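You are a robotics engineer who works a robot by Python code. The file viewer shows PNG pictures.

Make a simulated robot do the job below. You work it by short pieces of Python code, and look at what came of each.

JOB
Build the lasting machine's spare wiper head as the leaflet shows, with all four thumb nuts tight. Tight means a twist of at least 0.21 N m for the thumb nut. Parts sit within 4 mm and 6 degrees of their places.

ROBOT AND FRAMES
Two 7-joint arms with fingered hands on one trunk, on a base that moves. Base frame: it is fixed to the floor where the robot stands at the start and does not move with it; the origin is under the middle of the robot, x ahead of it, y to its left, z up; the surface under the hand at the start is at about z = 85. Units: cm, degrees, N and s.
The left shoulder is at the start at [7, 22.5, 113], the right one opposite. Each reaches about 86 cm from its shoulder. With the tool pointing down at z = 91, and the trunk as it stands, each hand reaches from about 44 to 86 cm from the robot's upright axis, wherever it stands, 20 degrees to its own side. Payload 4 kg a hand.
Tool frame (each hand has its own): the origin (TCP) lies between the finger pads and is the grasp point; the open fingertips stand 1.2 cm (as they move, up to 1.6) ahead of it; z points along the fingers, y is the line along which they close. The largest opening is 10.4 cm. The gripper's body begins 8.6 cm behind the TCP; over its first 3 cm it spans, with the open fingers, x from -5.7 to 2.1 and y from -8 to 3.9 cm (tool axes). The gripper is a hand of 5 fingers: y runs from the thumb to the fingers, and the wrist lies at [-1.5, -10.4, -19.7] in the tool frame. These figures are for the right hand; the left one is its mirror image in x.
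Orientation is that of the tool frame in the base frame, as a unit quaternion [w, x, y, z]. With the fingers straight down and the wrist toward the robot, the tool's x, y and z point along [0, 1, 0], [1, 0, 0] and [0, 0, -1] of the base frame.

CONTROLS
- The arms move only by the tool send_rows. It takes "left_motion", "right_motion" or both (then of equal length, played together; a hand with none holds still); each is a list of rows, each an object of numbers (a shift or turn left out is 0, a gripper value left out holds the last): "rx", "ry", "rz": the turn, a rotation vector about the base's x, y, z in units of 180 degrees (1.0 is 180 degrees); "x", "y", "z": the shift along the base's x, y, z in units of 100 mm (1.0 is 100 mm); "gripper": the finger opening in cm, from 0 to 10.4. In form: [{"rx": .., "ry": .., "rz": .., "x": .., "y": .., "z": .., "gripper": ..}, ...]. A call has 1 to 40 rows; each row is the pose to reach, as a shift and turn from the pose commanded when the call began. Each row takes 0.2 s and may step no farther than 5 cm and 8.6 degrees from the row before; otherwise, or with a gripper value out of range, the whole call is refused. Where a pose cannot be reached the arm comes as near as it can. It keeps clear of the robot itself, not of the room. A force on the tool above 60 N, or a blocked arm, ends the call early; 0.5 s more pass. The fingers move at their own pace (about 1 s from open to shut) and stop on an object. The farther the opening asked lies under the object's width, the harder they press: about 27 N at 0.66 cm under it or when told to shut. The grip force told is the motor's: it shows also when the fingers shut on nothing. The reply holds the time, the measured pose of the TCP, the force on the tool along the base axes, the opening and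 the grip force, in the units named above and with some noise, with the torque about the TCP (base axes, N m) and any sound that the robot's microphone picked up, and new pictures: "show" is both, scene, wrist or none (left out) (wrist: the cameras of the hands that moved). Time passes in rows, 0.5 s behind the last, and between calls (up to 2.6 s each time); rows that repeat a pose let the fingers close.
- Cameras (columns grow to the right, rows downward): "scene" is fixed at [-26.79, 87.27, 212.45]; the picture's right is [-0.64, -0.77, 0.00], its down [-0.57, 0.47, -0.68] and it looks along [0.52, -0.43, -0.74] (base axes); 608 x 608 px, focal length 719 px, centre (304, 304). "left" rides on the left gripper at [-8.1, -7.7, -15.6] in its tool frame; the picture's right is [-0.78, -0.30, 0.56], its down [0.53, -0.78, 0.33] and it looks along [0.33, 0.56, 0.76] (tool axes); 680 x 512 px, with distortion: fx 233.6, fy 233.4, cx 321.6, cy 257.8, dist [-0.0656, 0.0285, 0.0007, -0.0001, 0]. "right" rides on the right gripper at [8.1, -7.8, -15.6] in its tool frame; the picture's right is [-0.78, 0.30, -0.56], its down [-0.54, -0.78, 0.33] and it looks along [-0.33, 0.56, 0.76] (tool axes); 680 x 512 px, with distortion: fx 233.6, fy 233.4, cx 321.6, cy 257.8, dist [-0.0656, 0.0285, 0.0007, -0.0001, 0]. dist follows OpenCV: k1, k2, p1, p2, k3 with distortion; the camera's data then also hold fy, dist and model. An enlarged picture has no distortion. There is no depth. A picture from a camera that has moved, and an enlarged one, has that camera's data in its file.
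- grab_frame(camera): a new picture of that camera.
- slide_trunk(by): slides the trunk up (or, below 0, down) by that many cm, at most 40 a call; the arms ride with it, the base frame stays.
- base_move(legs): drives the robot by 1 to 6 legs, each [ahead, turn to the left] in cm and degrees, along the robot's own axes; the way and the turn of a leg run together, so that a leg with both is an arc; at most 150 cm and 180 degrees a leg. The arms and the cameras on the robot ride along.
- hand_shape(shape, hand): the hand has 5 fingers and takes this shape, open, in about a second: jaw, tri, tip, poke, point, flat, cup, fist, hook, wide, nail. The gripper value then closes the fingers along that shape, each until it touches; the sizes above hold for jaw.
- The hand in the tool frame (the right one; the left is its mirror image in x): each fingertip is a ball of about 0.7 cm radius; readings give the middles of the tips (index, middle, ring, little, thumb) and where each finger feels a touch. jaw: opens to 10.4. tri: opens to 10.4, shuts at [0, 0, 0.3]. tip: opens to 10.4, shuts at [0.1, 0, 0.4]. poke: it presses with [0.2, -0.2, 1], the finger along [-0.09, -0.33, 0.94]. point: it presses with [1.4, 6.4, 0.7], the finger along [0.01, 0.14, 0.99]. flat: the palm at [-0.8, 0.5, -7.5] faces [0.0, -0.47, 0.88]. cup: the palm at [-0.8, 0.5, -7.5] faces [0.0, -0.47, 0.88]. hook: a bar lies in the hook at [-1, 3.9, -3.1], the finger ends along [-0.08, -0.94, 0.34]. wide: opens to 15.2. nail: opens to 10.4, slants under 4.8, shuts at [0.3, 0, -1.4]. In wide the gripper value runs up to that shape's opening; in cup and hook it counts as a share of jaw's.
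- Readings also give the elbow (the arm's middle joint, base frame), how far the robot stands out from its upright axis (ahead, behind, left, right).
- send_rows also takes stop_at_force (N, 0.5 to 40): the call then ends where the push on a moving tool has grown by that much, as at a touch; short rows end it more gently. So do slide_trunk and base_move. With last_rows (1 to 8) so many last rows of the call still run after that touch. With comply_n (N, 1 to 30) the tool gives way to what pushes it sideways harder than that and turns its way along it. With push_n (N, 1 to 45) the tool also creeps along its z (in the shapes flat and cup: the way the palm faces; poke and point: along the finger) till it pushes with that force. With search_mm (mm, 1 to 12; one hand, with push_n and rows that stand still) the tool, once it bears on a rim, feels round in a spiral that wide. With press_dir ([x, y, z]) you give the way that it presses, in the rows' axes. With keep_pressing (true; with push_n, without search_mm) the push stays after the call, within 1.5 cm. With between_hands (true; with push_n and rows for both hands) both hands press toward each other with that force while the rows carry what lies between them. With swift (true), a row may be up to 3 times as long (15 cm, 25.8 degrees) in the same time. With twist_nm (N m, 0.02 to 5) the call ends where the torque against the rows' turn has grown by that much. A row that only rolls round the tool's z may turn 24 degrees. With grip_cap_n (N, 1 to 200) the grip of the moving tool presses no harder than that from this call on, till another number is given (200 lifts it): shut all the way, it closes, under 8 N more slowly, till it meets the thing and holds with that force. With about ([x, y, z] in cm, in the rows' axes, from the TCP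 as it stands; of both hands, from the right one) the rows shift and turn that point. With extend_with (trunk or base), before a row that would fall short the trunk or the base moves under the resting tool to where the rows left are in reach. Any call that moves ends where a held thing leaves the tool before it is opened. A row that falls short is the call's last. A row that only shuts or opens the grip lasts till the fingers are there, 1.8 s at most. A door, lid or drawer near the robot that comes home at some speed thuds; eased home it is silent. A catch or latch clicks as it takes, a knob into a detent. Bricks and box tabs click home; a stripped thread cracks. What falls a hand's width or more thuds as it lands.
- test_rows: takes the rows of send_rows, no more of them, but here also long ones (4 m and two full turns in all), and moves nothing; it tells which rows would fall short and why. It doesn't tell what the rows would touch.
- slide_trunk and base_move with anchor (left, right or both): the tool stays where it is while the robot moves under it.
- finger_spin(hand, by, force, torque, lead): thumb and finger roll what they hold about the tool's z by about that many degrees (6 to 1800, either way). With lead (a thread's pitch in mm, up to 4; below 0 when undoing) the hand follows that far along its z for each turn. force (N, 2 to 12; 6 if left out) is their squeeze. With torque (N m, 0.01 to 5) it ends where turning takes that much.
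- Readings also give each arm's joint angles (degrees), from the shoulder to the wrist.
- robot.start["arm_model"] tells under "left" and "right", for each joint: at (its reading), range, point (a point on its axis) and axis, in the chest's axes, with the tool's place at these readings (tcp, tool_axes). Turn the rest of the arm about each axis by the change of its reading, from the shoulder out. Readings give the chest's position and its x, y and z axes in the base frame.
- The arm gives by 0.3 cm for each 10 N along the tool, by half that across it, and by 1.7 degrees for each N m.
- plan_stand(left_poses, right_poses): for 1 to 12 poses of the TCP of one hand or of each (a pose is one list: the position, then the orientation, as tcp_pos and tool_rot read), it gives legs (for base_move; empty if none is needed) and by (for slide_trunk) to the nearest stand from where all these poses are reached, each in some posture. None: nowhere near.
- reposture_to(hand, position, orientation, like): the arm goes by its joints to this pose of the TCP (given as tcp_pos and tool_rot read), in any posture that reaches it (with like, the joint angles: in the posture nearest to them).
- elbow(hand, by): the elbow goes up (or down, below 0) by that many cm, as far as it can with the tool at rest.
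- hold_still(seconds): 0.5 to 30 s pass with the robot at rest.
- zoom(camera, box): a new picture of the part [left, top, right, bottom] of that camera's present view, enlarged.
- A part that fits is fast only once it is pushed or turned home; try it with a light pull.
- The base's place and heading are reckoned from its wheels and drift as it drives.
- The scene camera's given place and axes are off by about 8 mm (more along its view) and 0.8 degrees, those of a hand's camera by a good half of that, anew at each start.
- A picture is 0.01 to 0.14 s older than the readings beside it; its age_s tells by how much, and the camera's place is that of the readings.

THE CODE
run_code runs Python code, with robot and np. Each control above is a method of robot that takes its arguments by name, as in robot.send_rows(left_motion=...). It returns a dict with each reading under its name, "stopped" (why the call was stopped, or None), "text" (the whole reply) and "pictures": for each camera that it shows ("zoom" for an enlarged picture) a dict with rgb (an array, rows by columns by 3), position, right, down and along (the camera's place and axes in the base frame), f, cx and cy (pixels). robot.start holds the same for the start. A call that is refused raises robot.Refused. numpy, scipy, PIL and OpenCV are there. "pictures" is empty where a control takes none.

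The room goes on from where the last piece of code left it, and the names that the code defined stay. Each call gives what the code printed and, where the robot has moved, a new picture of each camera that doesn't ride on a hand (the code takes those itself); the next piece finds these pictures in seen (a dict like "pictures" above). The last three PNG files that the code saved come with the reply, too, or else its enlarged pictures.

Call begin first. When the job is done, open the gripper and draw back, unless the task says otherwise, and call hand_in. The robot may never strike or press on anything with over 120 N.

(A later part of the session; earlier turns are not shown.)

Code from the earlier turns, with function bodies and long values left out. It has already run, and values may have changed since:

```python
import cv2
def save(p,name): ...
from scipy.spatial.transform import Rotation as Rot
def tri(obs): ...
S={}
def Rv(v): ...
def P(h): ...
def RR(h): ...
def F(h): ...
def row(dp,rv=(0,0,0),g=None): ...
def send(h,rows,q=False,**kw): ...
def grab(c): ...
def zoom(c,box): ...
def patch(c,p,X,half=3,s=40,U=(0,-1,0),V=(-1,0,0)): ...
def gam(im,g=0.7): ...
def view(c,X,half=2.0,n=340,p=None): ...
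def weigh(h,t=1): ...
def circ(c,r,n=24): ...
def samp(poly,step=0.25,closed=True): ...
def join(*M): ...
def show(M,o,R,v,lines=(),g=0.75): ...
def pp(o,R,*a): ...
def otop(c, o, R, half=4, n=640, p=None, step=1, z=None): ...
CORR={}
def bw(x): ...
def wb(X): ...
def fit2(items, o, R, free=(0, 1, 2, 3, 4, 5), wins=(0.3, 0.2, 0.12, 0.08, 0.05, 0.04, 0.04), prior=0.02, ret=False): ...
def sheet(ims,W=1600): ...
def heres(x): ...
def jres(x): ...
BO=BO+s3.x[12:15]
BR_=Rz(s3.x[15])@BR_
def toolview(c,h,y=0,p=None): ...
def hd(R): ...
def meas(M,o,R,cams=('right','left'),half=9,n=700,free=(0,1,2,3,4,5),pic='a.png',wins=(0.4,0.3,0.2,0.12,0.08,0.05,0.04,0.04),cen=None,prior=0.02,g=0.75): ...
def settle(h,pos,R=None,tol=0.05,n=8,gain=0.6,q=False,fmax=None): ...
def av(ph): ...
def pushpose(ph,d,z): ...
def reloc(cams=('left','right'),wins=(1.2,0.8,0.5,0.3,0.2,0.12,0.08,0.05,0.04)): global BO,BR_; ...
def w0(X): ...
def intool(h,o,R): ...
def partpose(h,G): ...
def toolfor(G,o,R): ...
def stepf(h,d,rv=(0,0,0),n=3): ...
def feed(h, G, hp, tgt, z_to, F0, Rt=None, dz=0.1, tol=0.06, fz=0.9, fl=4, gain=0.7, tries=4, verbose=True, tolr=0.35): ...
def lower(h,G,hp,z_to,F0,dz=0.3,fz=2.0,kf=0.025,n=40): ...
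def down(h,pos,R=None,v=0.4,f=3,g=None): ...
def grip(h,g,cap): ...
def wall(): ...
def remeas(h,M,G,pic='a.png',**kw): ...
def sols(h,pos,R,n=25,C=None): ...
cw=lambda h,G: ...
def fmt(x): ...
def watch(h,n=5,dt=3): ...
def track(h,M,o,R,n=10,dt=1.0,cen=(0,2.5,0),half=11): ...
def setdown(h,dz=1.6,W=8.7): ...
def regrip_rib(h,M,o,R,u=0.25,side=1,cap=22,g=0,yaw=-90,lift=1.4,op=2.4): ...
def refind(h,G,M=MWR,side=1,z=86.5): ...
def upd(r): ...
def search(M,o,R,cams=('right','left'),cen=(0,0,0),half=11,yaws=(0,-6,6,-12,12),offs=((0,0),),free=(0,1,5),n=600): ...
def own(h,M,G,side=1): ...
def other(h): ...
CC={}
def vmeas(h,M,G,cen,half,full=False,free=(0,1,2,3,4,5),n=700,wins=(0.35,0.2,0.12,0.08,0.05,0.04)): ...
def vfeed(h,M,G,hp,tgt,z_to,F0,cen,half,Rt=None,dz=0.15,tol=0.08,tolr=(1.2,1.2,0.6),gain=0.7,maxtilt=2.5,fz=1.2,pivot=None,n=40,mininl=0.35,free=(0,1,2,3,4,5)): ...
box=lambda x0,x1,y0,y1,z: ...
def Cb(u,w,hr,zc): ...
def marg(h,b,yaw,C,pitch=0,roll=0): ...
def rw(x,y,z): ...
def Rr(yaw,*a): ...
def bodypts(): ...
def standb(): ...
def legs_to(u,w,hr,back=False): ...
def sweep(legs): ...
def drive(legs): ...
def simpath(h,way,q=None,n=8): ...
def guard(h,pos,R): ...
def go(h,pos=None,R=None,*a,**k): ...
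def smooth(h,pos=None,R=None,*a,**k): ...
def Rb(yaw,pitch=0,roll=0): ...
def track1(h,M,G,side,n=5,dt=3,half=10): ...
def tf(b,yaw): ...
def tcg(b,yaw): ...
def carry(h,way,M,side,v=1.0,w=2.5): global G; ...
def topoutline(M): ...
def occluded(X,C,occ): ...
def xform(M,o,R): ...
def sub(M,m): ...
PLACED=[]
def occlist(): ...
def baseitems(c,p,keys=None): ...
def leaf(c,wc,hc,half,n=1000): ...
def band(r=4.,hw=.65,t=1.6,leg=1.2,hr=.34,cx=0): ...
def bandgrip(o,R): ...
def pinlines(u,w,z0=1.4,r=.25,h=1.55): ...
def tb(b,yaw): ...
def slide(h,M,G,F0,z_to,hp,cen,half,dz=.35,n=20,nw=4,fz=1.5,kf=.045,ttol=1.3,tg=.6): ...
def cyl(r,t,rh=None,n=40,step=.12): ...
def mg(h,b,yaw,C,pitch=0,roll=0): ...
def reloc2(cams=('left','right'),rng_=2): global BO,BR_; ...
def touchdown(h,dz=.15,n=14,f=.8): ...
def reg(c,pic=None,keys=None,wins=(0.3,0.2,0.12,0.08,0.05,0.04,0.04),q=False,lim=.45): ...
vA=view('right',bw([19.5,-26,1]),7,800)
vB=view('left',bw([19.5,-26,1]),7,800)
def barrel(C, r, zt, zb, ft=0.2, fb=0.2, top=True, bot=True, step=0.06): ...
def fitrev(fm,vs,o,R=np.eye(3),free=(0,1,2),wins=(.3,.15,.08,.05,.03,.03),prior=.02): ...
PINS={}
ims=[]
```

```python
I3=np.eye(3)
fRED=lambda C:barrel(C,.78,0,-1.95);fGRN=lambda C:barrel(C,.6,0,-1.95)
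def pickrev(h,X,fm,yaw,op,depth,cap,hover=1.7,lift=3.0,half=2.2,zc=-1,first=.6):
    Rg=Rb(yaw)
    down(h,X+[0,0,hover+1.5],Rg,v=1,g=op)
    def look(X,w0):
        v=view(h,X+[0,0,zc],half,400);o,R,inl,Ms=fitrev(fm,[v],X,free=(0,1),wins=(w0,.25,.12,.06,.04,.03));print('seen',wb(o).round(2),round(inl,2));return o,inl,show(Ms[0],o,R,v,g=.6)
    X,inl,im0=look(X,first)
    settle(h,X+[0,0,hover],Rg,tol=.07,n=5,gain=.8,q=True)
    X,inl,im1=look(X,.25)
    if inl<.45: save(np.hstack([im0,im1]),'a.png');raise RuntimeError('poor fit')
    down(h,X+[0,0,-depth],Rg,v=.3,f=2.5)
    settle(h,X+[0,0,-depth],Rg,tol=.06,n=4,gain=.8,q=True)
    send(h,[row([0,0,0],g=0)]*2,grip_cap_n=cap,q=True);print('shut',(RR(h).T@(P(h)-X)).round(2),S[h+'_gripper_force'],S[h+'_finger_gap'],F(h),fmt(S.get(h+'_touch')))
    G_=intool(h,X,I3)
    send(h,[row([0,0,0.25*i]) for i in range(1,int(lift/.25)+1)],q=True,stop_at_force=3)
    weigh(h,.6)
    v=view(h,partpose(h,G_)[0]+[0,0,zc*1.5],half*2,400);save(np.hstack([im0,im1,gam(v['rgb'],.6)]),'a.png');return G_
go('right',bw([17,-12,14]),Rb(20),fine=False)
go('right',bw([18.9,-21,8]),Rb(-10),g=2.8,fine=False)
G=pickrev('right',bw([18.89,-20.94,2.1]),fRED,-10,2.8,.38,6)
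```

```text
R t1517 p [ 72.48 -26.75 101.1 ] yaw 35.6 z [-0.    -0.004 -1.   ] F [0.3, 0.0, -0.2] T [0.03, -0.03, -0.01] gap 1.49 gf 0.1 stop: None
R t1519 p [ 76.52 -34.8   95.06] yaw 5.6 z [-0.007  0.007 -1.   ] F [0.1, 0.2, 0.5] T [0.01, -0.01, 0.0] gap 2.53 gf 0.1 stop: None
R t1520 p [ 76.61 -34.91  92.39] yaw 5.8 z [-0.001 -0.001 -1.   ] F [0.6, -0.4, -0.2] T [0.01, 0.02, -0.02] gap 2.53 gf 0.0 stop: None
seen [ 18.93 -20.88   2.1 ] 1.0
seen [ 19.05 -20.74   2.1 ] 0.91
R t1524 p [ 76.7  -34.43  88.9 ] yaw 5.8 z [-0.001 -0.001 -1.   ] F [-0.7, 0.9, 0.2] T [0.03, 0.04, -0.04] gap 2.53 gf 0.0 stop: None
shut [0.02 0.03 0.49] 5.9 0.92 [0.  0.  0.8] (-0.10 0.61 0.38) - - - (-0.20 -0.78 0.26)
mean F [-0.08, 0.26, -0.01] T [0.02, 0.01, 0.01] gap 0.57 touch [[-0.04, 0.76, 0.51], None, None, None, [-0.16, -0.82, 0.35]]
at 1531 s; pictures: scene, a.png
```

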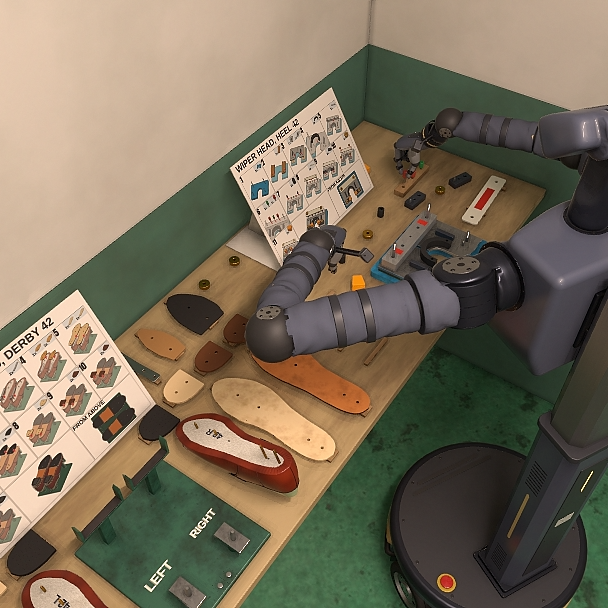

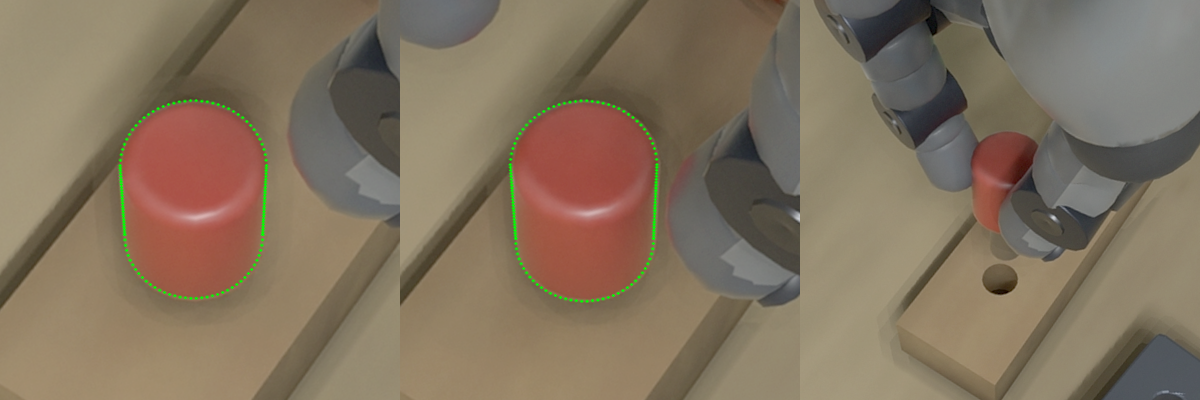

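```python
go('left',bw([9,22,6]),Rb(-85),fine=False)
smooth('right',bw([18.5,-19,13.5]),Rb(0),v=1.5,q=True)
smooth('right',bw([7,2,13.5]),Rb(40),v=2,w=4,q=True)
smooth('right',bw([5.8,4,9]),Rb(40),v=1.5,q=True)
reg('right');reg('left');print(S['right_finger_gap'],S['right_gripper_force'])
o,R=partpose('right',G);vs=[view(c,o-[0,0,2.8],3.6,760) for c in('right','left')]
o,R,inl,Ms=fitrev(fRED,vs,o,R,free=(0,1,2,3,4));pp(wb(o),BR_.T@R,inl)
save(np.hstack([show(M,o,R,v,g=.6) for M,v in zip(Ms,vs)]),'a.png')
```

```text
L t1532 p [55.5   3.94 93.09] yaw -69.5 z [ 0.008  0.001 -1.   ] F [0.3, 0.1, 0.3] T [-0.02, 0.01, 0.03] gap 2.95 gf 0.0 stop: None
reg right n 988  o [-0.1  -0.13  0.05] yaw 0.06 tilt [0. 0.] 0.69
reg left n 2289  o [-0.16 -0.13 -0.14] yaw 0.07 tilt [0. 0.] 0.69
0.57 5.9
o [6.05 3.83 9.24] yaw 34.17 tilt [ 1.27 -0.11] 0.5871212121212122
at 1540 s; pictures: scene, a.png
```

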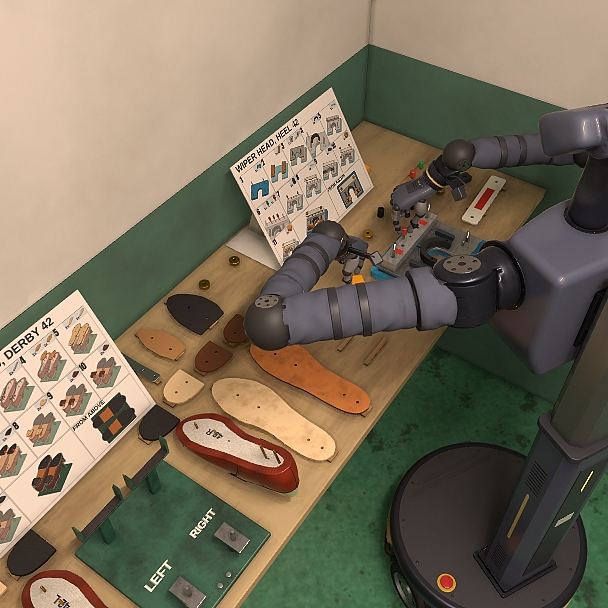

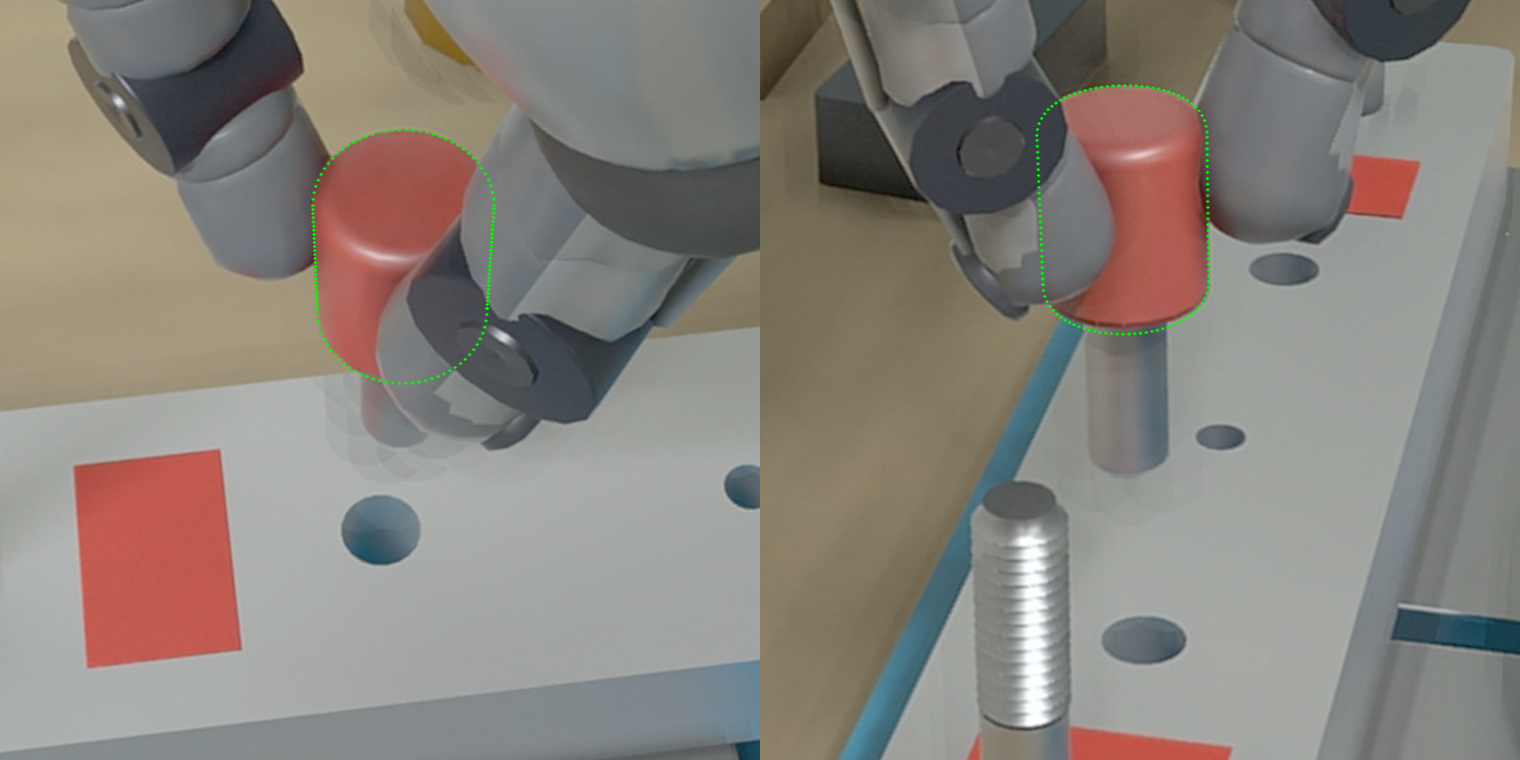

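```python
def shaft(C,r,zt,zb,ch=.12):
    M=barrel(C,r,zt,zb,ft=.01,fb=ch,top=False,step=.04)
    return M
def hid(M,C,r,zt,zb):
    # drop the points hidden behind an upright cylinder
    p=M[0];keep=np.ones(len(p),bool)
    for z in np.linspace(zb,zt,6):
        t=(z-p[:,2])/(C[2]-p[:,2]);q=p+t[:,None]*(C-p);keep&=~((t>0.001)&(np.hypot(q[:,0],q[:,1])<r+.03))
    return sub(M,keep)
def fPIN(rh,rs,L=4.0,H=1.88): return lambda C:join(barrel(C,rh,0,-H),hid(shaft(C,rs,-H,-L),C,rh,0,-H))
for L in(3.8,3.9,4.0,4.1):
    o_,R_,inl,Ms=fitrev(fPIN(.78,.38,L),vs,o,R,free=(0,1,2,3,4));print(L,end=' ');pp(wb(o_),BR_.T@R_,round(inl,2),wb(o_+R_@[0,0,-L]).round(2))
HOLE={}
for k,w_,r in(('L',4,.42),('C',0,.27),('R',-4,.42)):
    X=bw(PLACED[3][2]+PLACED[3][3]@[0,w_,0]);p_,tg=samp(circ([0,0,0],r,40),1);Mh=(p_,tg,0*p_)
    vh=[view(c,X,1.2,240) for c in('right','left')]
    print(k,[wb(fit2([(Mh,v)],X,I3,free=(0,1),wins=(.15,.08,.04))[0]).round(2) for v in vh]);Xh,_,inl=fit2([(Mh,v) for v in vh],X,I3,free=(0,1,2),wins=(.15,.08,.04));HOLE[k]=wb(Xh);print(HOLE[k].round(2),inl)
o_,R_,inl,Ms=fitrev(fPIN(.78,.38,3.9),vs,o,R,free=(0,1,2,3,4))
save(np.hstack([show(M,o_,R_,v,g=.6) for M,v in zip(Ms,vs)]),'a.png')
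```

```text
3.8 o [6.04 3.84 9.24] yaw 34.17 tilt [ 0.93 -0.21] 0.66 [5.98 3.85 5.44]
3.9 o [6.04 3.84 9.24] yaw 34.17 tilt [ 0.97 -0.22] 0.65 [5.98 3.85 5.34]
4.0 o [6.04 3.84 9.24] yaw 34.17 tilt [ 1.01 -0.22] 0.66 [5.97 3.85 5.24]
4.1 o [6.04 3.84 9.24] yaw 34.17 tilt [ 1.01 -0.21] 0.66 [5.97 3.85 5.14]
L [array([5.78, 4.06, 3.65]), array([5.77, 4.12, 3.65])]
[5.8  4.05 3.6 ] 1.0
C [array([5.8 , 0.08, 3.65]), array([5.8 , 0.13, 3.65])]
[5.82 0.07 3.61] 1.0
R [array([ 5.82, -3.91,  3.65]), array([ 5.82, -3.85,  3.65])]
[ 5.84 -3.92  3.61] 1.0
at 1540 s; pictures: a.png
```

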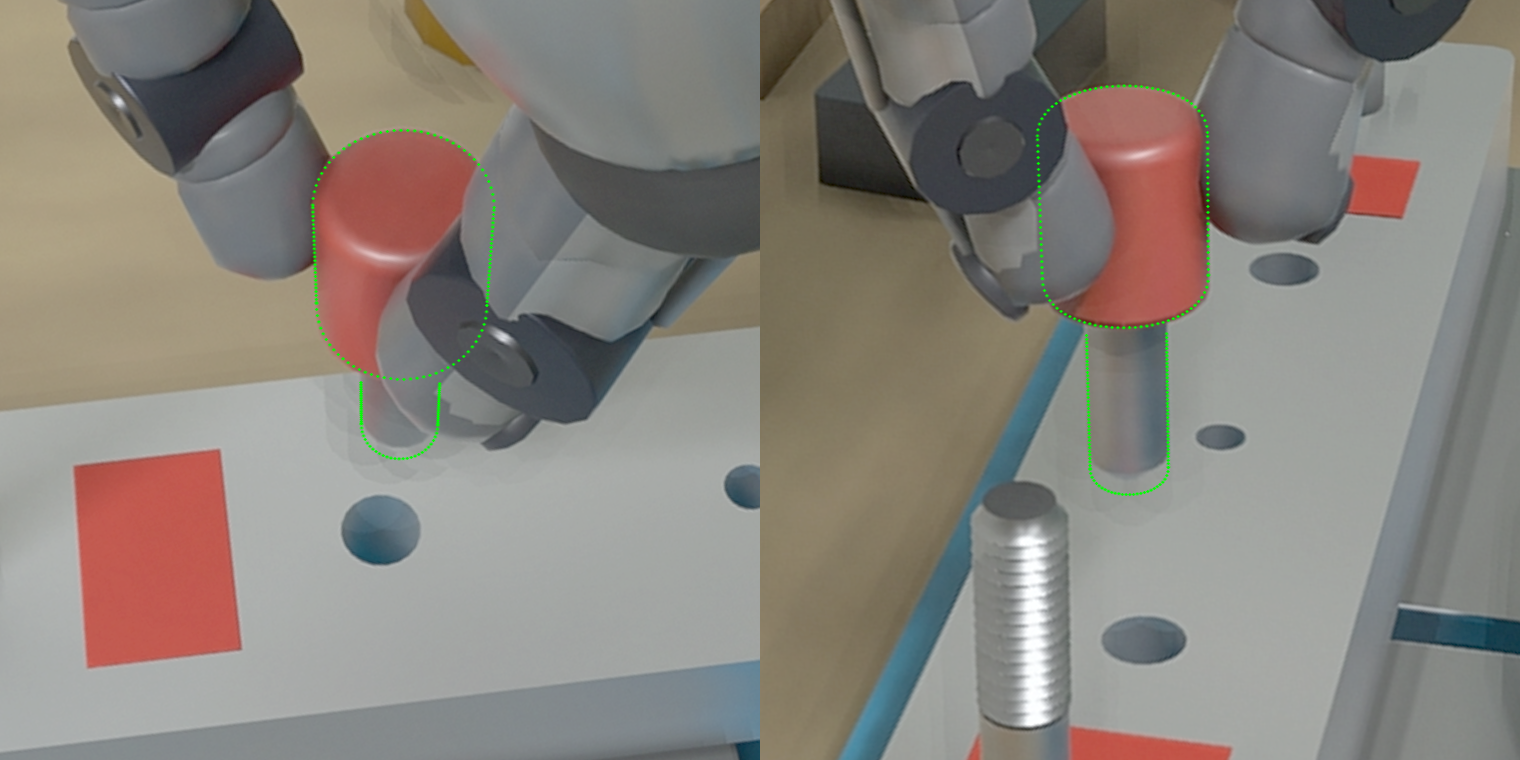

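```python
def fPIN(rh,rs,L=3.68,H=1.88): return lambda C:join(barrel(C,rh,0,-H),hid(shaft(C,rs,-H,-L,.05),C,rh,0,-H))
def rmeas(h,fm,G,cen,half,free=(0,1,2,3,4),zmin=None,n=560,wins=(.3,.15,.08,.05,.03),full=True):
    for c in(h,other(h)):
        if (full and c==h) or c not in CC or np.linalg.norm(CC[c][1]-P(c))>0.03: reg(c,q=True);CC[c]=(CORR[c],P(c))
        CORR[c]=CC[c][0]
    o,R=partpose(h,G);vs=[view(c,o+R@np.array(cen,float),half,n) for c in('right','left')]
    Ms=[fm(R.T@(v['position']-o)) for v in vs]
    if zmin is not None: Ms=[sub(M,(o+M[0]@R.T)[:,2]>BO[2]+zmin) for M in Ms]
    o,R,inl=fit2(list(zip(Ms,vs)),o,R,free=free,wins=wins);return intool(h,o,R),inl,vs,Ms
def rfeed(h,fm,G,hp,tgt,z_to,F0,cen,half,dz=.15,tol=.06,tolr=1.5,gain=.7,fz=1.0,n=25,zmin=None,maxtilt=6,level=True,nw=3,marks=(),mininl=.35,free=(0,1,2,3,4)):
    hp=np.array(hp,float);k=0;f=np.zeros(3);res='timeout';z0=None
    for it in range(n):
        G,inl,vs,Ms=rmeas(h,fm,G,cen,half,zmin=zmin,free=free);z0=G[1][:,2] if z0 is None else z0
        o,R=partpose(h,G);X=o+R@hp;x=wb(X);e=np.array([tgt[0]-x[0],tgt[1]-x[1],0]);t=np.degrees((BR_.T@R)[:2,2])
        print('(%.2f %.2f z%.2f t%.1f,%.1f i%.2f|%.1f %.1f %.1f)'%(-e[0],-e[1],x[2],*t,inl,*(BR_.T@f)),end=' ')
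        if inl<mininl: res='badfit';break
        if np.degrees(np.arccos(np.clip(G[1][:,2]@z0,-1,1)))>maxtilt: res='tilted';break
        if f[2]>fz: res='touch';break
        rv=BR_@np.array([t[1],-t[0],0])*gain*(level and np.linalg.norm(t)>tolr)
        ok=np.linalg.norm(e)<tol*(1+.25*k) and not rv.any()
        if x[2]<=z_to+.04 and (ok or k>=4): res='done';break
        d=BR_@e*gain*(np.linalg.norm(e)>tol*.5)+(Rv(rv)-I3)@(P(h)-X)
        if ok or k>=6: d=d-[0,0,min(dz,max(x[2]-z_to,.06))];k=0
        else: k+=1
        f=stepf(h,d,rv,n=nw)-F0
    print('\n',res);save(np.hstack([show(M,o,R,v,marks,g=.6) for M,v in zip(Ms,vs)]),'a.png');return res,G
G=intool('right',o_,R_);CC.clear();F0=weigh('right',.6)
fR=fPIN(.78,.38)
res,G=rfeed('right',fR,G,[0,0,-3.8],HOLE['L'],4.1,F0,[0,0,-2.4],3.0,dz=.5)
```

```text
mean F [0.15, -0.16, -0.29] T [0.04, 0.02, -0.01] gap 0.57 touch [[-0.14, 0.66, 0.48], None, None, None, [-0.08, -0.79, 0.34]]
(0.20 -0.23 z5.44 t0.6,-0.0 i0.72|0.0 0.0 0.0)   > stopped in row 3 (right hand): the held thing left the tool; the commanded pose is now the measured one
STOP stopped in row 3 (right hand): the held thing left the tool; the commanded pose is now the measured one
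Traceback (most recent call last):
  File "code183", line 29, in <module>
    res,G=rfeed('right',fR,G,[0,0,-3.8],HOLE['L'],4.1,F0,[0,0,-2.4],3.0,dz=.5)
          ~~~~~^^^^^^^^^^^^^^^^^^^^^^^^^^^^^^^^^^^^^^^^^^^^^^^^^^^^^^^^^^^^^^^
  File "code183", line 25, in rfeed
    f=stepf(h,d,rv,n=nw)-F0
      ~~~~~^^^^^^^^^^^^^
  File "code54", line 4, in stepf
    if r['stopped']: print('STOP',r['stopped']);raise RuntimeError('stop')
                                                ^^^^^^^^^^^^^^^^^^^^^^^^^^
RuntimeError: stop
at 1542 s; pictures: scene, 4908_zoom.png, 4911_zoom.png, 4913_zoom.png
```

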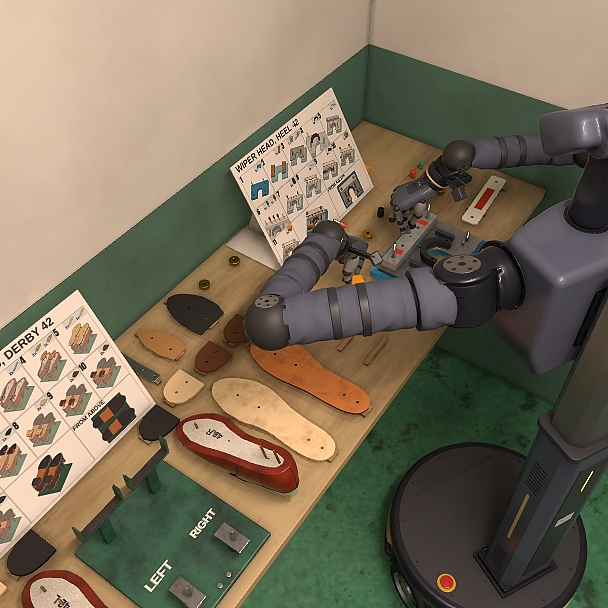

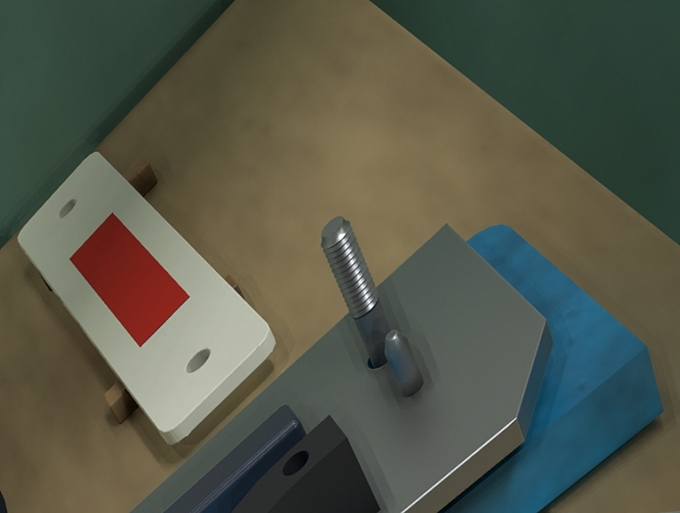

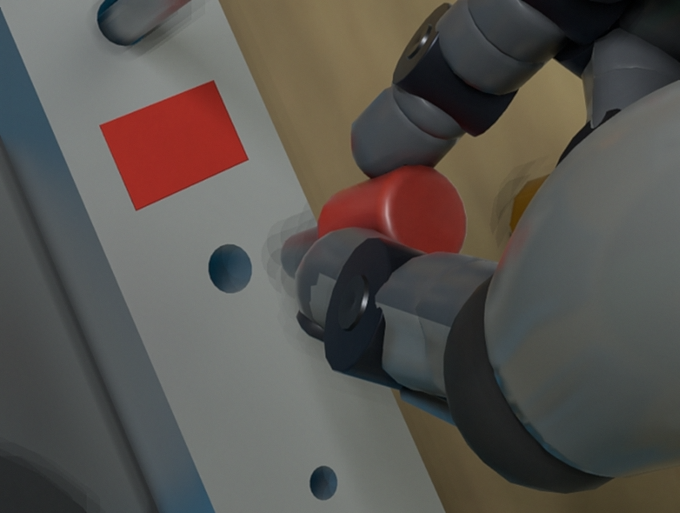

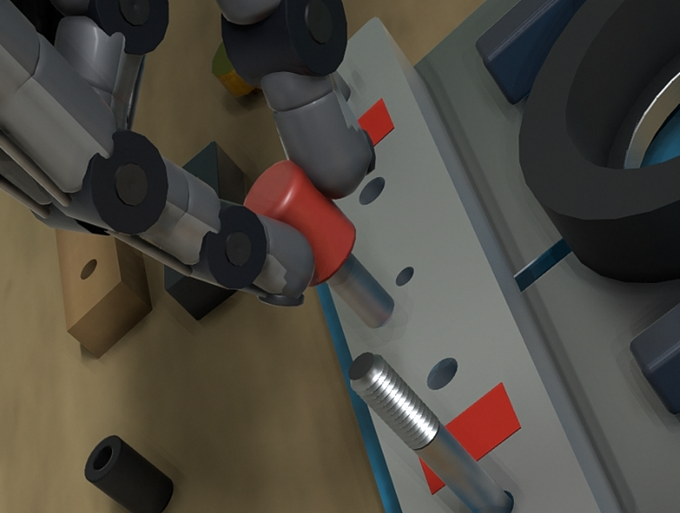

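```python
print(S['text'][:900])
z=zoom('scene',[300,160,480,340])
save(np.hstack([gam(grab('left')['rgb']),gam(grab('right')['rgb'])]),'a.png');save(z,'b.png')
```

```text
time_s: 1541.3
left_tcp_pos: [55.5, 3.95, 93.09]
left_tool_rot: [0.0, 0.984, 0.179, 0.003]
left_wrist_force: [0.7, -0.9, -0.8]
left_mean force: [0.5, 0.12, 0.33]
left_ft_torque: [-0.02, 0.02, -0.01]
left_finger_gap: 2.95
left_gripper_force: 0.0
left_shape: tip
left_fingertips: [[0.04, 2.24, 0.43], [0.89, -0.43, -4.8], [2.46, -0.69, -5.4], [3.63, -0.76, -6.18], [-0.02, -2.34, 0.37]]
left_joint angles: [71.6, 72.1, -89.4, 121.8, 80.8, -41.9, -8.2]
left_elbow: [37.9, 40.7, 119.25]
right_tcp_pos: [57.1, -14.25, 95.98]
right_tool_rot: [0.002, 0.295, 0.955, -0.001]
right_wrist_force: [0.2, 0.2, -0.4]
right_mean force: [-0.99, 0.18, -0.15]
right_ft_torque: [0.01, 0.01, 0.01]
right_finger_gap: 0.0
right_gripper_force: 4.5
right_shape: tip
right_fingertips: [[0.15, 0.34, 0.45], [-0.91, -0.36, -4.67], [-2.49, -0.63, -5.62], [-3.6, -0.88, -6.22], [-0.01, -0.9, 0.38]]
right_joint angles: [74.0, 26.5
at 1542 s; pictures: a.png, b.png
```

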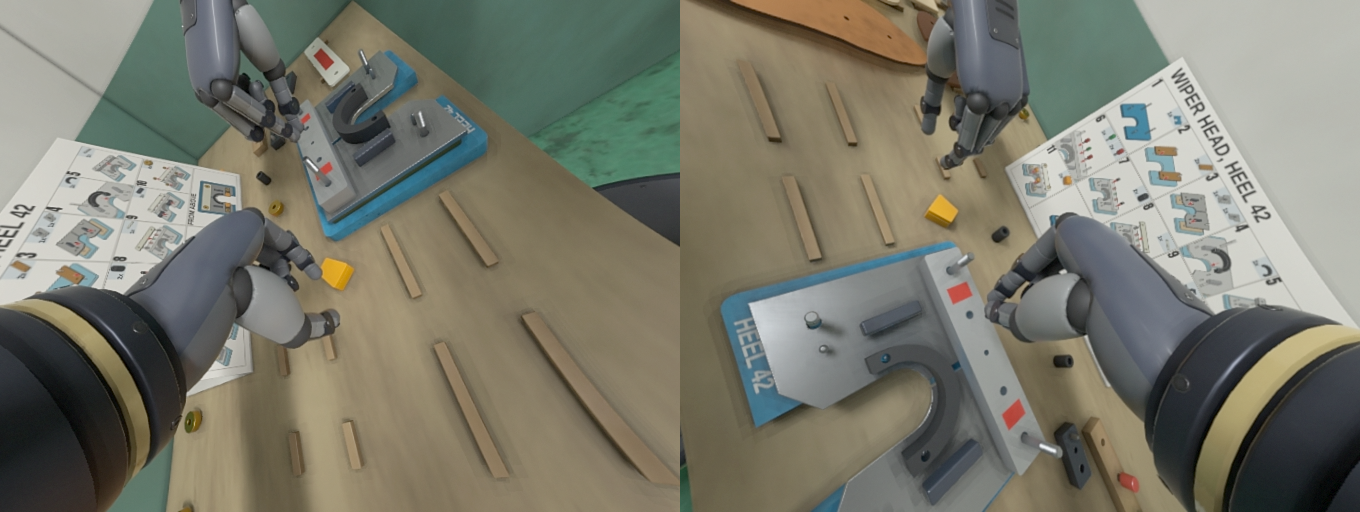

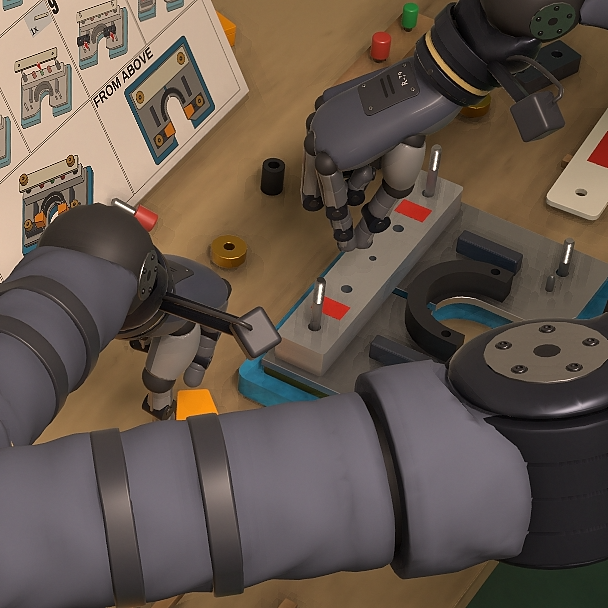

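```python
print([l for l in S['text'].split('\n') if 'heard' in l or 'sound' in l])
go('right',P('right')+[0,0,6],g=2.8,fine=False)
go('right',bw([19,-9,10]),Rb(15),fine=False)
go('left',bw([15,20,10]),Rb(-50),fine=False)
reg('right');reg('left')
vs=[view(c,bw([24,3,-1.3]),7,760) for c in('right','left')]
save(np.hstack([gam(v['rgb']) for v in vs]),'a.png')
save(otop('right',bw([21,2,-1.4]),BR_,half=12,n=960,z=[21,2,0]),'b.png')
```

```text
[]
R t1543 p [ 57.05 -14.19 102.1 ] yaw 55.7 z [ 0.003 -0.003 -1.   ] F [0.3, 0.1, -0.6] T [0.04, 0.03, 0.01] gap 2.32 gf 0.0 stop: None
R t1545 p [ 73.3  -23.32  97.22] yaw 30.8 z [-0.004 -0.002 -1.   ] F [0.2, 0.8, -0.7] T [0.03, -0.01, -0.02] gap 2.61 gf 0.1 stop: None
L t1547 p [61.69  3.44 97.24] yaw -34.1 z [ 0.002  0.001 -1.   ] F [-0.8, -0.6, -0.7] T [-0.02, -0.01, -0.02] gap 2.95 gf 0.1 stop: None
reg right n 482  o [ 0.05 -0.1  -0.01] yaw 0.02 tilt [0. 0.] 0.73
reg left n 1248  o [-0.07 -0.18 -0.09] yaw 0.07 tilt [0. 0.] 0.64
at 1547 s; pictures: scene, a.png, b.png
```

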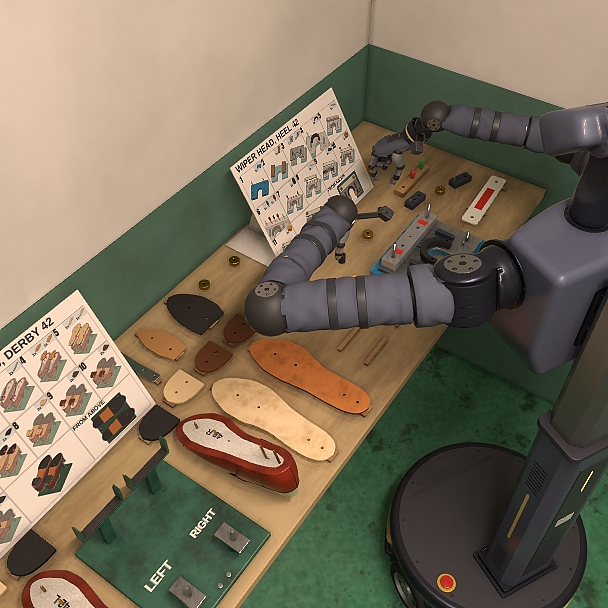

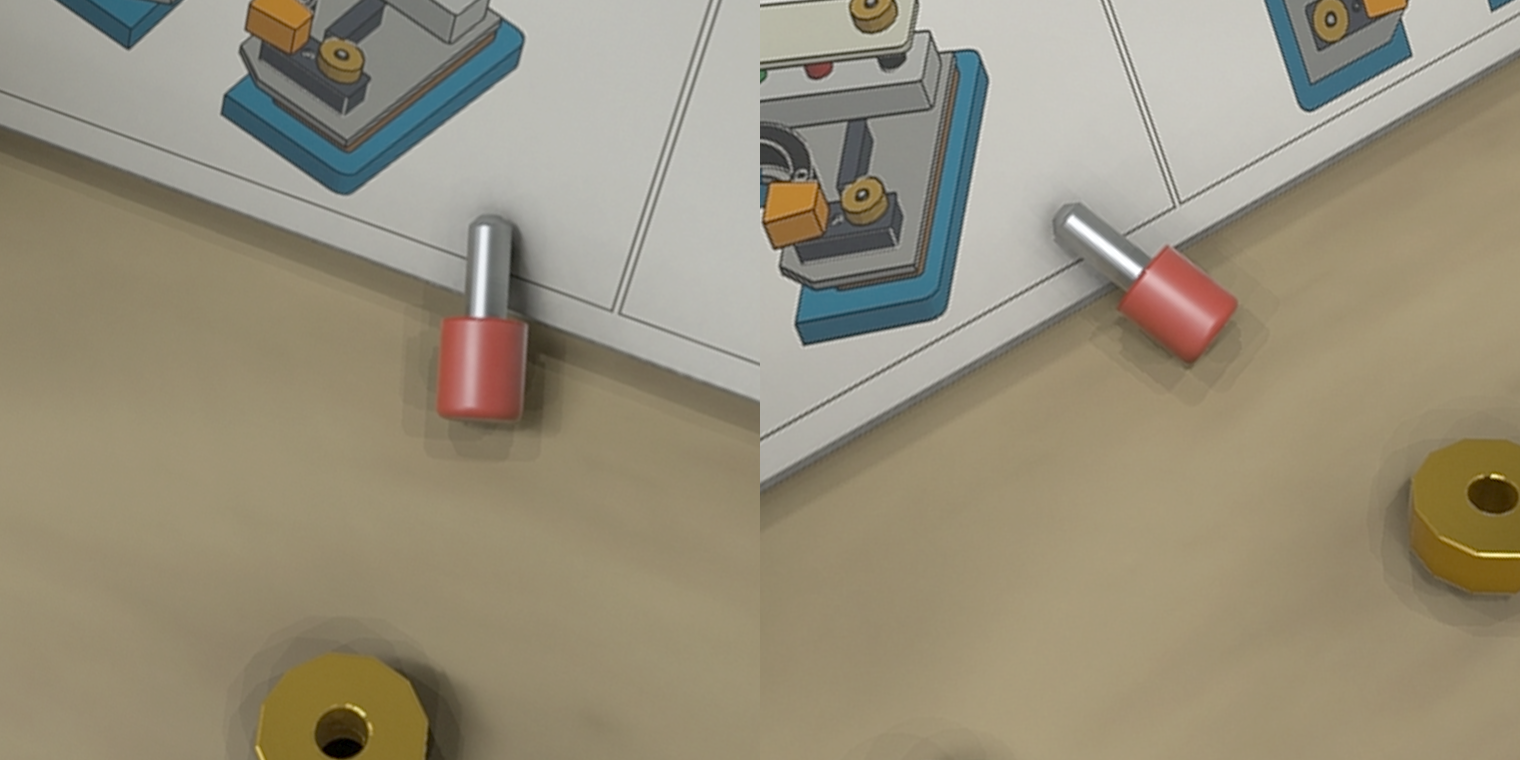

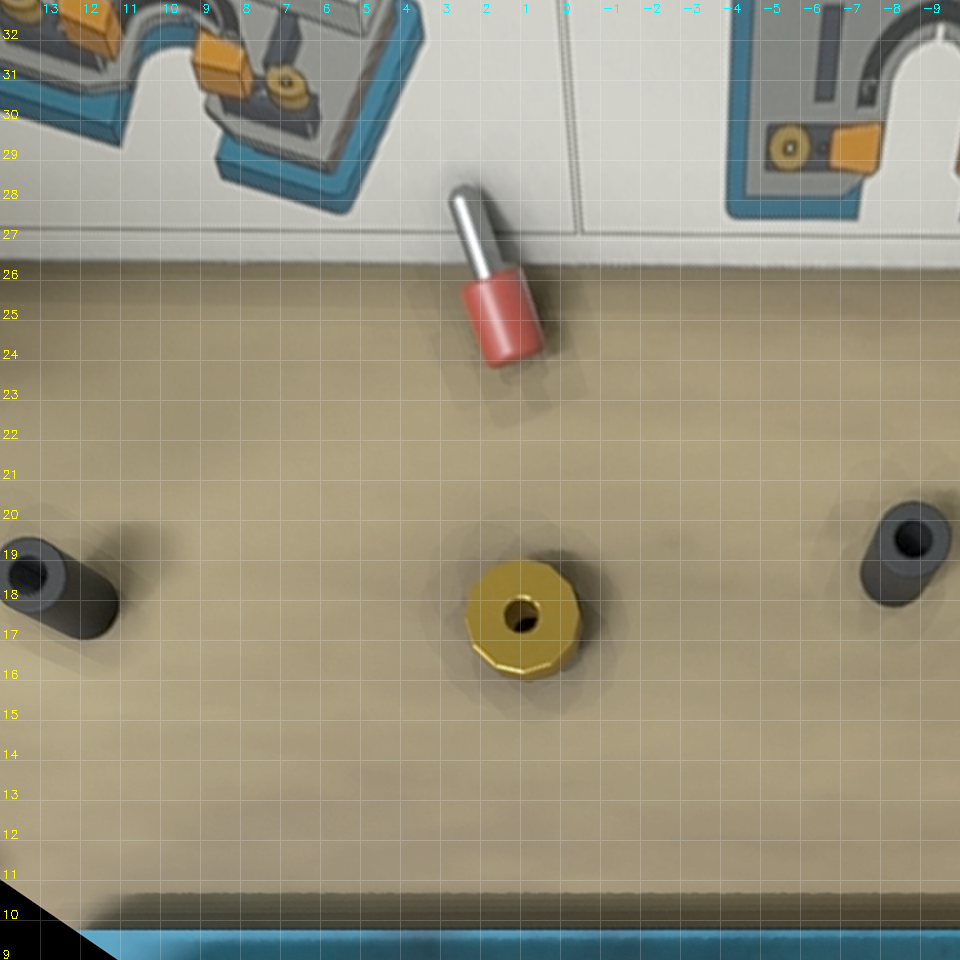

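```python
from scipy.spatial import ConvexHull
def revpts(prof,n=72):
    a=np.linspace(0,2*np.pi,n,endpoint=False);return np.concatenate([np.c_[r*np.cos(a),r*np.sin(a),0*a+z] for r,z in prof])
def fil(r,zt,zb,ft,fb):
    a=np.linspace(0,np.pi/2,5);return [(r-ft+ft*np.sin(x),zt-ft+ft*np.cos(x)) for x in a]+[(r-fb+fb*np.cos(x),zb+fb-fb*np.sin(x)) for x in a]
def silh(pieces,C,step=.06):
    a=np.mean(pieces[0],0)-C;a/=np.linalg.norm(a);e1=np.cross(a,[.31,.57,.76]);e1/=np.linalg.norm(e1);e2=np.cross(a,e1)
    pr=lambda X:np.c_[(X-C)@e1,(X-C)@e2]/((X-C)@a)[:,None]*25
    E=[];hulls=[]
    for Pp in pieces:
        uv=pr(Pp);hv=ConvexHull(uv).vertices;Q=Pp[np.r_[hv,hv[0]]];U=pr(Q)
        s=np.r_[0,np.cumsum(np.linalg.norm(np.diff(U,axis=0),axis=1))];t=np.arange(0,s[-1],step)
        f=lambda t:np.c_[[np.interp(t%s[-1],s,Q[:,k]) for k in range(3)]].T
        p=f(t);tg=f(t+.05)-f(t-.05);tg-=np.outer(tg@a,a);tg/=np.linalg.norm(tg,axis=1)[:,None]+1e-9
        keep=np.ones(len(p),bool)
        for H in hulls: keep&=np.array([cv2.pointPolygonTest(H,(float(x),float(y)),True)<-.05 for x,y in pr(p)])
        hulls.append(U.astype(np.float32));E.append((p[keep],tg[keep],0*p[keep]))
    return tuple(np.concatenate(x) for x in zip(*E))
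def pinpieces(rh,rs,L=3.9): return [revpts(fil(rh,0,-1.88,.2,.08)),revpts([(rs,-1.88),(rs,-L+.25),(rs*.55,-L)])]
PR=pinpieces(.78,.38);fR=lambda C:silh(PR,C)
T,e=tri([(vs[0],490,217),(vs[1],304,214)]);Hh,e2=tri([(vs[0],480,418),(vs[1],458,333)]);print(wb(T),wb(Hh),np.linalg.norm(T-Hh),e,e2)
def frame_z(z): 
    z=z/np.linalg.norm(z);return Rot.align_vectors([z],[[0,0,1]])[0].as_matrix()
vs2=[view(c,(T+Hh)/2,3,560) for c in('right','left')]
o,R,inl,Ms=fitrev(fR,vs2,Hh,frame_z(Hh-T),free=(0,1,2,3,4,5));print(wb(o),BR_.T@R[:,2],inl);oP,RP=o,R
save(np.hstack([show(M,o,R,v) for M,v in zip(Ms,vs2)]),'a.png')
go('left',bw([17,38,13]),Rb(-10),fine=False)
save(otop('left',bw([14,27,-1.4]),BR_,half=16,n=900,z=[14,27,0],step=2),'b.png')
```

```text
[27.1559551   2.15039964  0.22631796] [24.01452069  1.02352636 -1.35658868] 3.6937849124762656 [np.float64(0.01), np.float64(0.01)] [np.float64(0.0), np.float64(0.0)]
[23.99434266  0.99940406 -1.52804886] [-0.83932278 -0.30228341 -0.4518429 ] 0.7624521072796935
L t1548 p [ 58.67  21.62 100.05] yaw 5.8 z [-0.001 -0.001 -1.   ] F [0.2, -0.5, -0.6] T [0.01, -0.04, 0.02] gap 2.95 gf 0.1 stop: None
at 1548 s; pictures: scene, a.png, b.png
```

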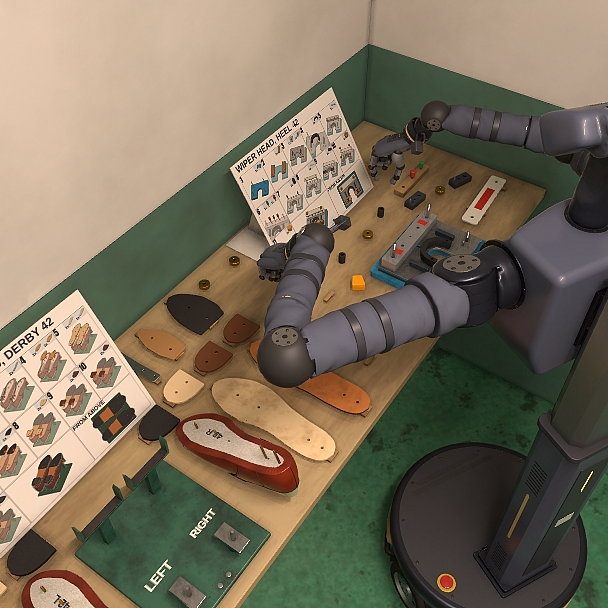

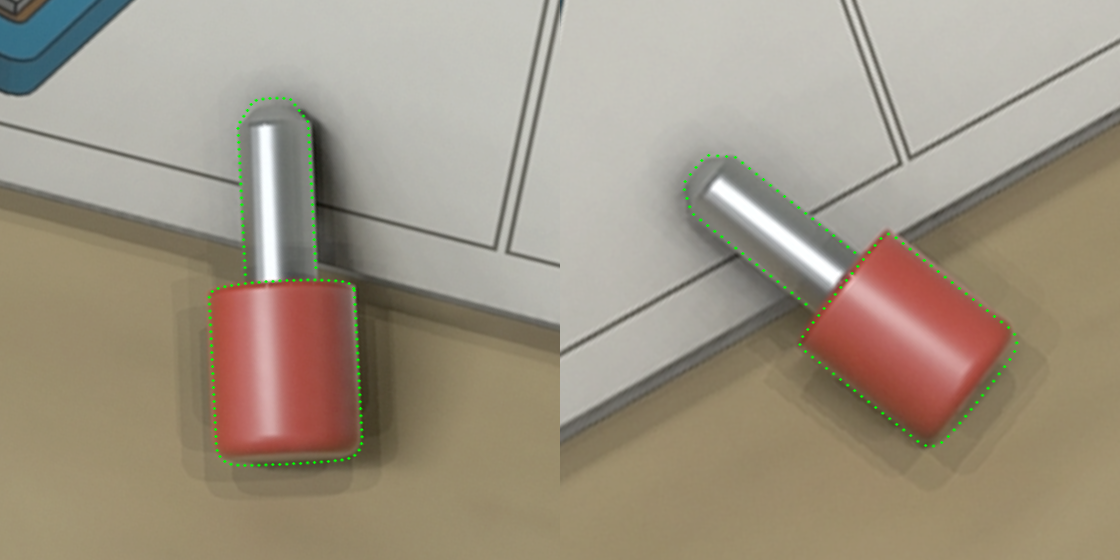

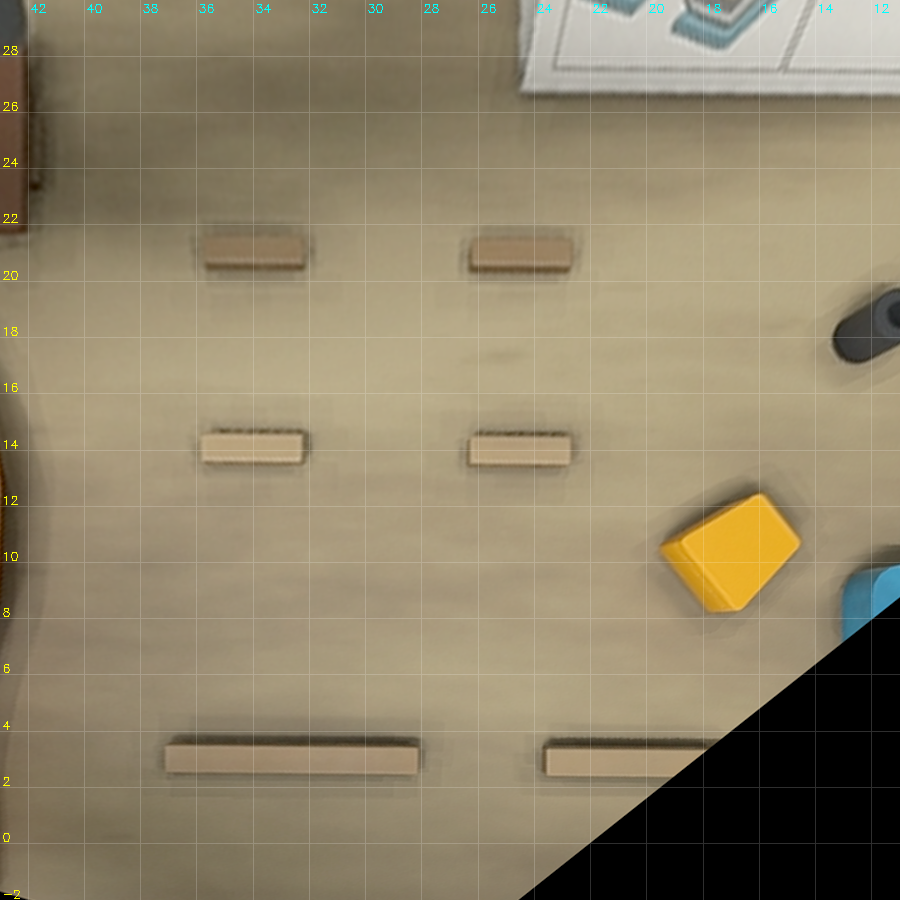

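```python
def pinpieces(rh,rs,L=3.8): return [revpts(fil(rh,0,-1.8,.2,.08)),revpts([(rs,-1.8),(rs,-L+.25),(rs*.55,-L)])]
PR=pinpieces(.77,.38);fR=lambda C:silh(PR,C)
oP,RP,inl,Ms=fitrev(fR,vs2,oP,RP,free=(0,1,2,3,4,5));print(wb(oP),BR_.T@RP[:,2],inl)
way=[(bw([20,6,12]),Rb(-70,0,27)),(bw([24.8,1.3,-.8]),Rb(-70,0,27)),(bw([21,3,4]),Rb(-70,0,27)),(bw([21,20,5]),Rb(-70,0,10)),(bw([27,31,-.9]),Rb(-70,0,0)),(bw([27,31,-1]),Rb(-70,0,46)),(bw([27,31,3]),Rb(-70,0,46)),(bw([27,31,3]),Rb(-60,0,0)),(bw([22,31,5]),Rb(-40,0,-42)),(bw([14,10,14]),Rb(-10,0,-42)),(bw([5.8,-3.9,12]),Rb(0,0,-42)),(bw([5.8,-3.9,5.5]),Rb(0,0,-42))]
for r,w_ in zip(simpath('left',way),way): print(wb(w_[0]).round(1),r[1:])
```

```text
[24.04222579  1.04085862 -1.43929316] [-0.86297626 -0.29107873 -0.41297112] 0.69921875
[20.  6. 12.] (np.float64(0.0), 13, 118, array([ 78.,  38., -85., 104.,  41., -66.,  24.]))
[24.8  1.3 -0.8] (np.float64(0.0), 42, 112, array([ 68.,  26., -89.,  78.,  33., -49.,  22.]))
[21.  3.  4.] (np.float64(0.0), 50, 112, array([ 71.,  31., -88.,  93.,  33., -59.,  26.]))
[21. 20.  5.] (np.float64(0.0), 37, 114, array([ 71.,  62., -87., 107.,  63., -44.,   7.]))
[27.  31.  -0.9] (np.float64(0.0), 40, 117, array([ 63.,  67., -84.,  83., 106., -38., -40.]))
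[27. 31. -1.] (np.float64(0.0), 36, 115, array([ 48.,  69., -82., 108.,  -1., -41.,  30.]))
[27. 31.  3.] (np.float64(0.0), 31, 115, array([ 53.,  73., -82., 113.,   6., -43.,  24.]))
[27. 31.  3.] (np.float64(0.0), 32, 117, array([ 67.,  71., -84.,  91.,  93., -38., -17.]))
[22. 31.  5.] (np.float64(0.0), 21, 118, array([ 53.,  77., -76.,  85., 143., -40., -26.]))
[14. 10. 14.] (np.float64(0.0), 20, 117, array([ 67.,  60., -81., 124.,  32., -50., 114.]))
[ 5.8 -3.9 12. ] (np.float64(0.0), 19, 110, array([ 64.,  26., -83., 117.,  15., -82., 133.]))
[ 5.8 -3.9  5.5] (np.float64(0.0), 27, 107, array([ 58.,  26., -88., 112.,   7., -76., 136.]))
at 1548 s; pictures: none, as the robot has not moved
```

```python
go('right',bw([20,-17,8]),Rb(45),fine=False);print(wall())
a=-(BR_.T@RP[:,2]);yawp=np.degrees(np.arctan2(a[1],a[0]))-90;Rg=Rb(yawp,0,26);print(yawp)
c=oP+RP@[0,0,-.85]
go('left',bw([20,12,13]),Rb(-70,0,15),g=2.7,fine=False)
go('left',c-Rg@[0,0,8],Rg,fine=False)
down('left',c-Rg@[0,0,2.6],Rg,v=.6)
def pin_in_tool(h,fm,o,R,cams=('right','left'),free=(0,1,2,3,4,5),cen=-1.6,half=3,pic='a.png'):
    vs=[view(c_,o+R@[0,0,cen],half,560) for c_ in cams]
    o,R,inl,Ms=fitrev(fm,vs,o,R,free=free,wins=(.35,.2,.1,.06,.04,.03));g=intool(h,o,R)
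    print('top',wb(o).round(2),'axis',(BR_.T@R[:,2]).round(2),'inl %.2f'%inl,'| head middle in tool',(g[0]+g[1]@[0,0,-.85]).round(2),'axis',g[1][:,2].round(2))
    if pic: save(np.hstack([show(M,o,R,v,g=.65) for M,v in zip(Ms,vs)]),pic)
    return o,R,g
reg('right');reg('left')
o,R,g=pin_in_tool('left',fR,oP,RP,cams=('right',),pic=None)
o,R,g=pin_in_tool('left',fR,oP,RP,cams=('left',),pic=None)
o,R,g=pin_in_tool('left',fR,oP,RP)
```

```text
R t1550 p [ 76.79 -30.54  95.16] yaw 60.6 z [-0.001  0.004 -1.   ] F [-0.2, 0.0, 0.1] T [-0.02, -0.01, 0.0] gap 2.61 gf 0.0 stop: None
(np.float64(31.8), np.float64(19.1))
-71.36093803005073
L t1553 p [ 68.64  -2.91 100.24] yaw -54.8 z [ 0.211  0.148 -0.966] F [0.0, 0.6, -0.4] T [0.01, -0.02, -0.01] gap 2.68 gf 0.1 stop: None
L t1554 p [ 73.28 -13.77  93.35] yaw -55.1 z [ 0.359  0.249 -0.899] F [0.5, 0.1, 0.2] T [0.07, 0.02, 0.0] gap 2.67 gf 0.1 stop: None
L t1557 p [ 75.27 -12.51  88.25] yaw -55.6 z [ 0.361  0.246 -0.9  ] F [0.7, 0.2, -0.5] T [0.02, 0.03, 0.01] gap 2.67 gf 0.0 stop: None
reg right n 697  o [-0.01 -0.07 -0.1 ] yaw 0.11 tilt [0. 0.] 0.69
Traceback (most recent call last):
  File "code30", line 33, in baseviews
    if sum(visible(p,c,bw([cu+i*4.7,cw+j*6,0]),4) for i in(-1,1) for j in(-1,1))>=1: vs.append(view(c,X,7.5,520,p))
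                                                                                               ~~~~^^^^^^^^^^^^^^^
  File "code17", line 24, in view
    z=zoomat(c,p,[X+i*half*r+j*half*dn for i in(-1,1) for j in(-1,1)],minw=113 if c!='scene' else 101)
  File "code8", line 14, in zoomat
    return zoom(c,[l,t,min(Ww,l+w),min(Hh,t+hh)])
  File "code10", line 11, in zoom
    def zoom(c,box): return corr(robot.zoom(camera=c,box=[int(round(b)) for b in box])['pictures']['zoom'],c)
                                                              ~~~~~^^^
ValueError: cannot convert float NaN to integer
at 1557 s; pictures: scene, 4962_zoom.png, 4963_zoom.png, 4964_zoom.png
```

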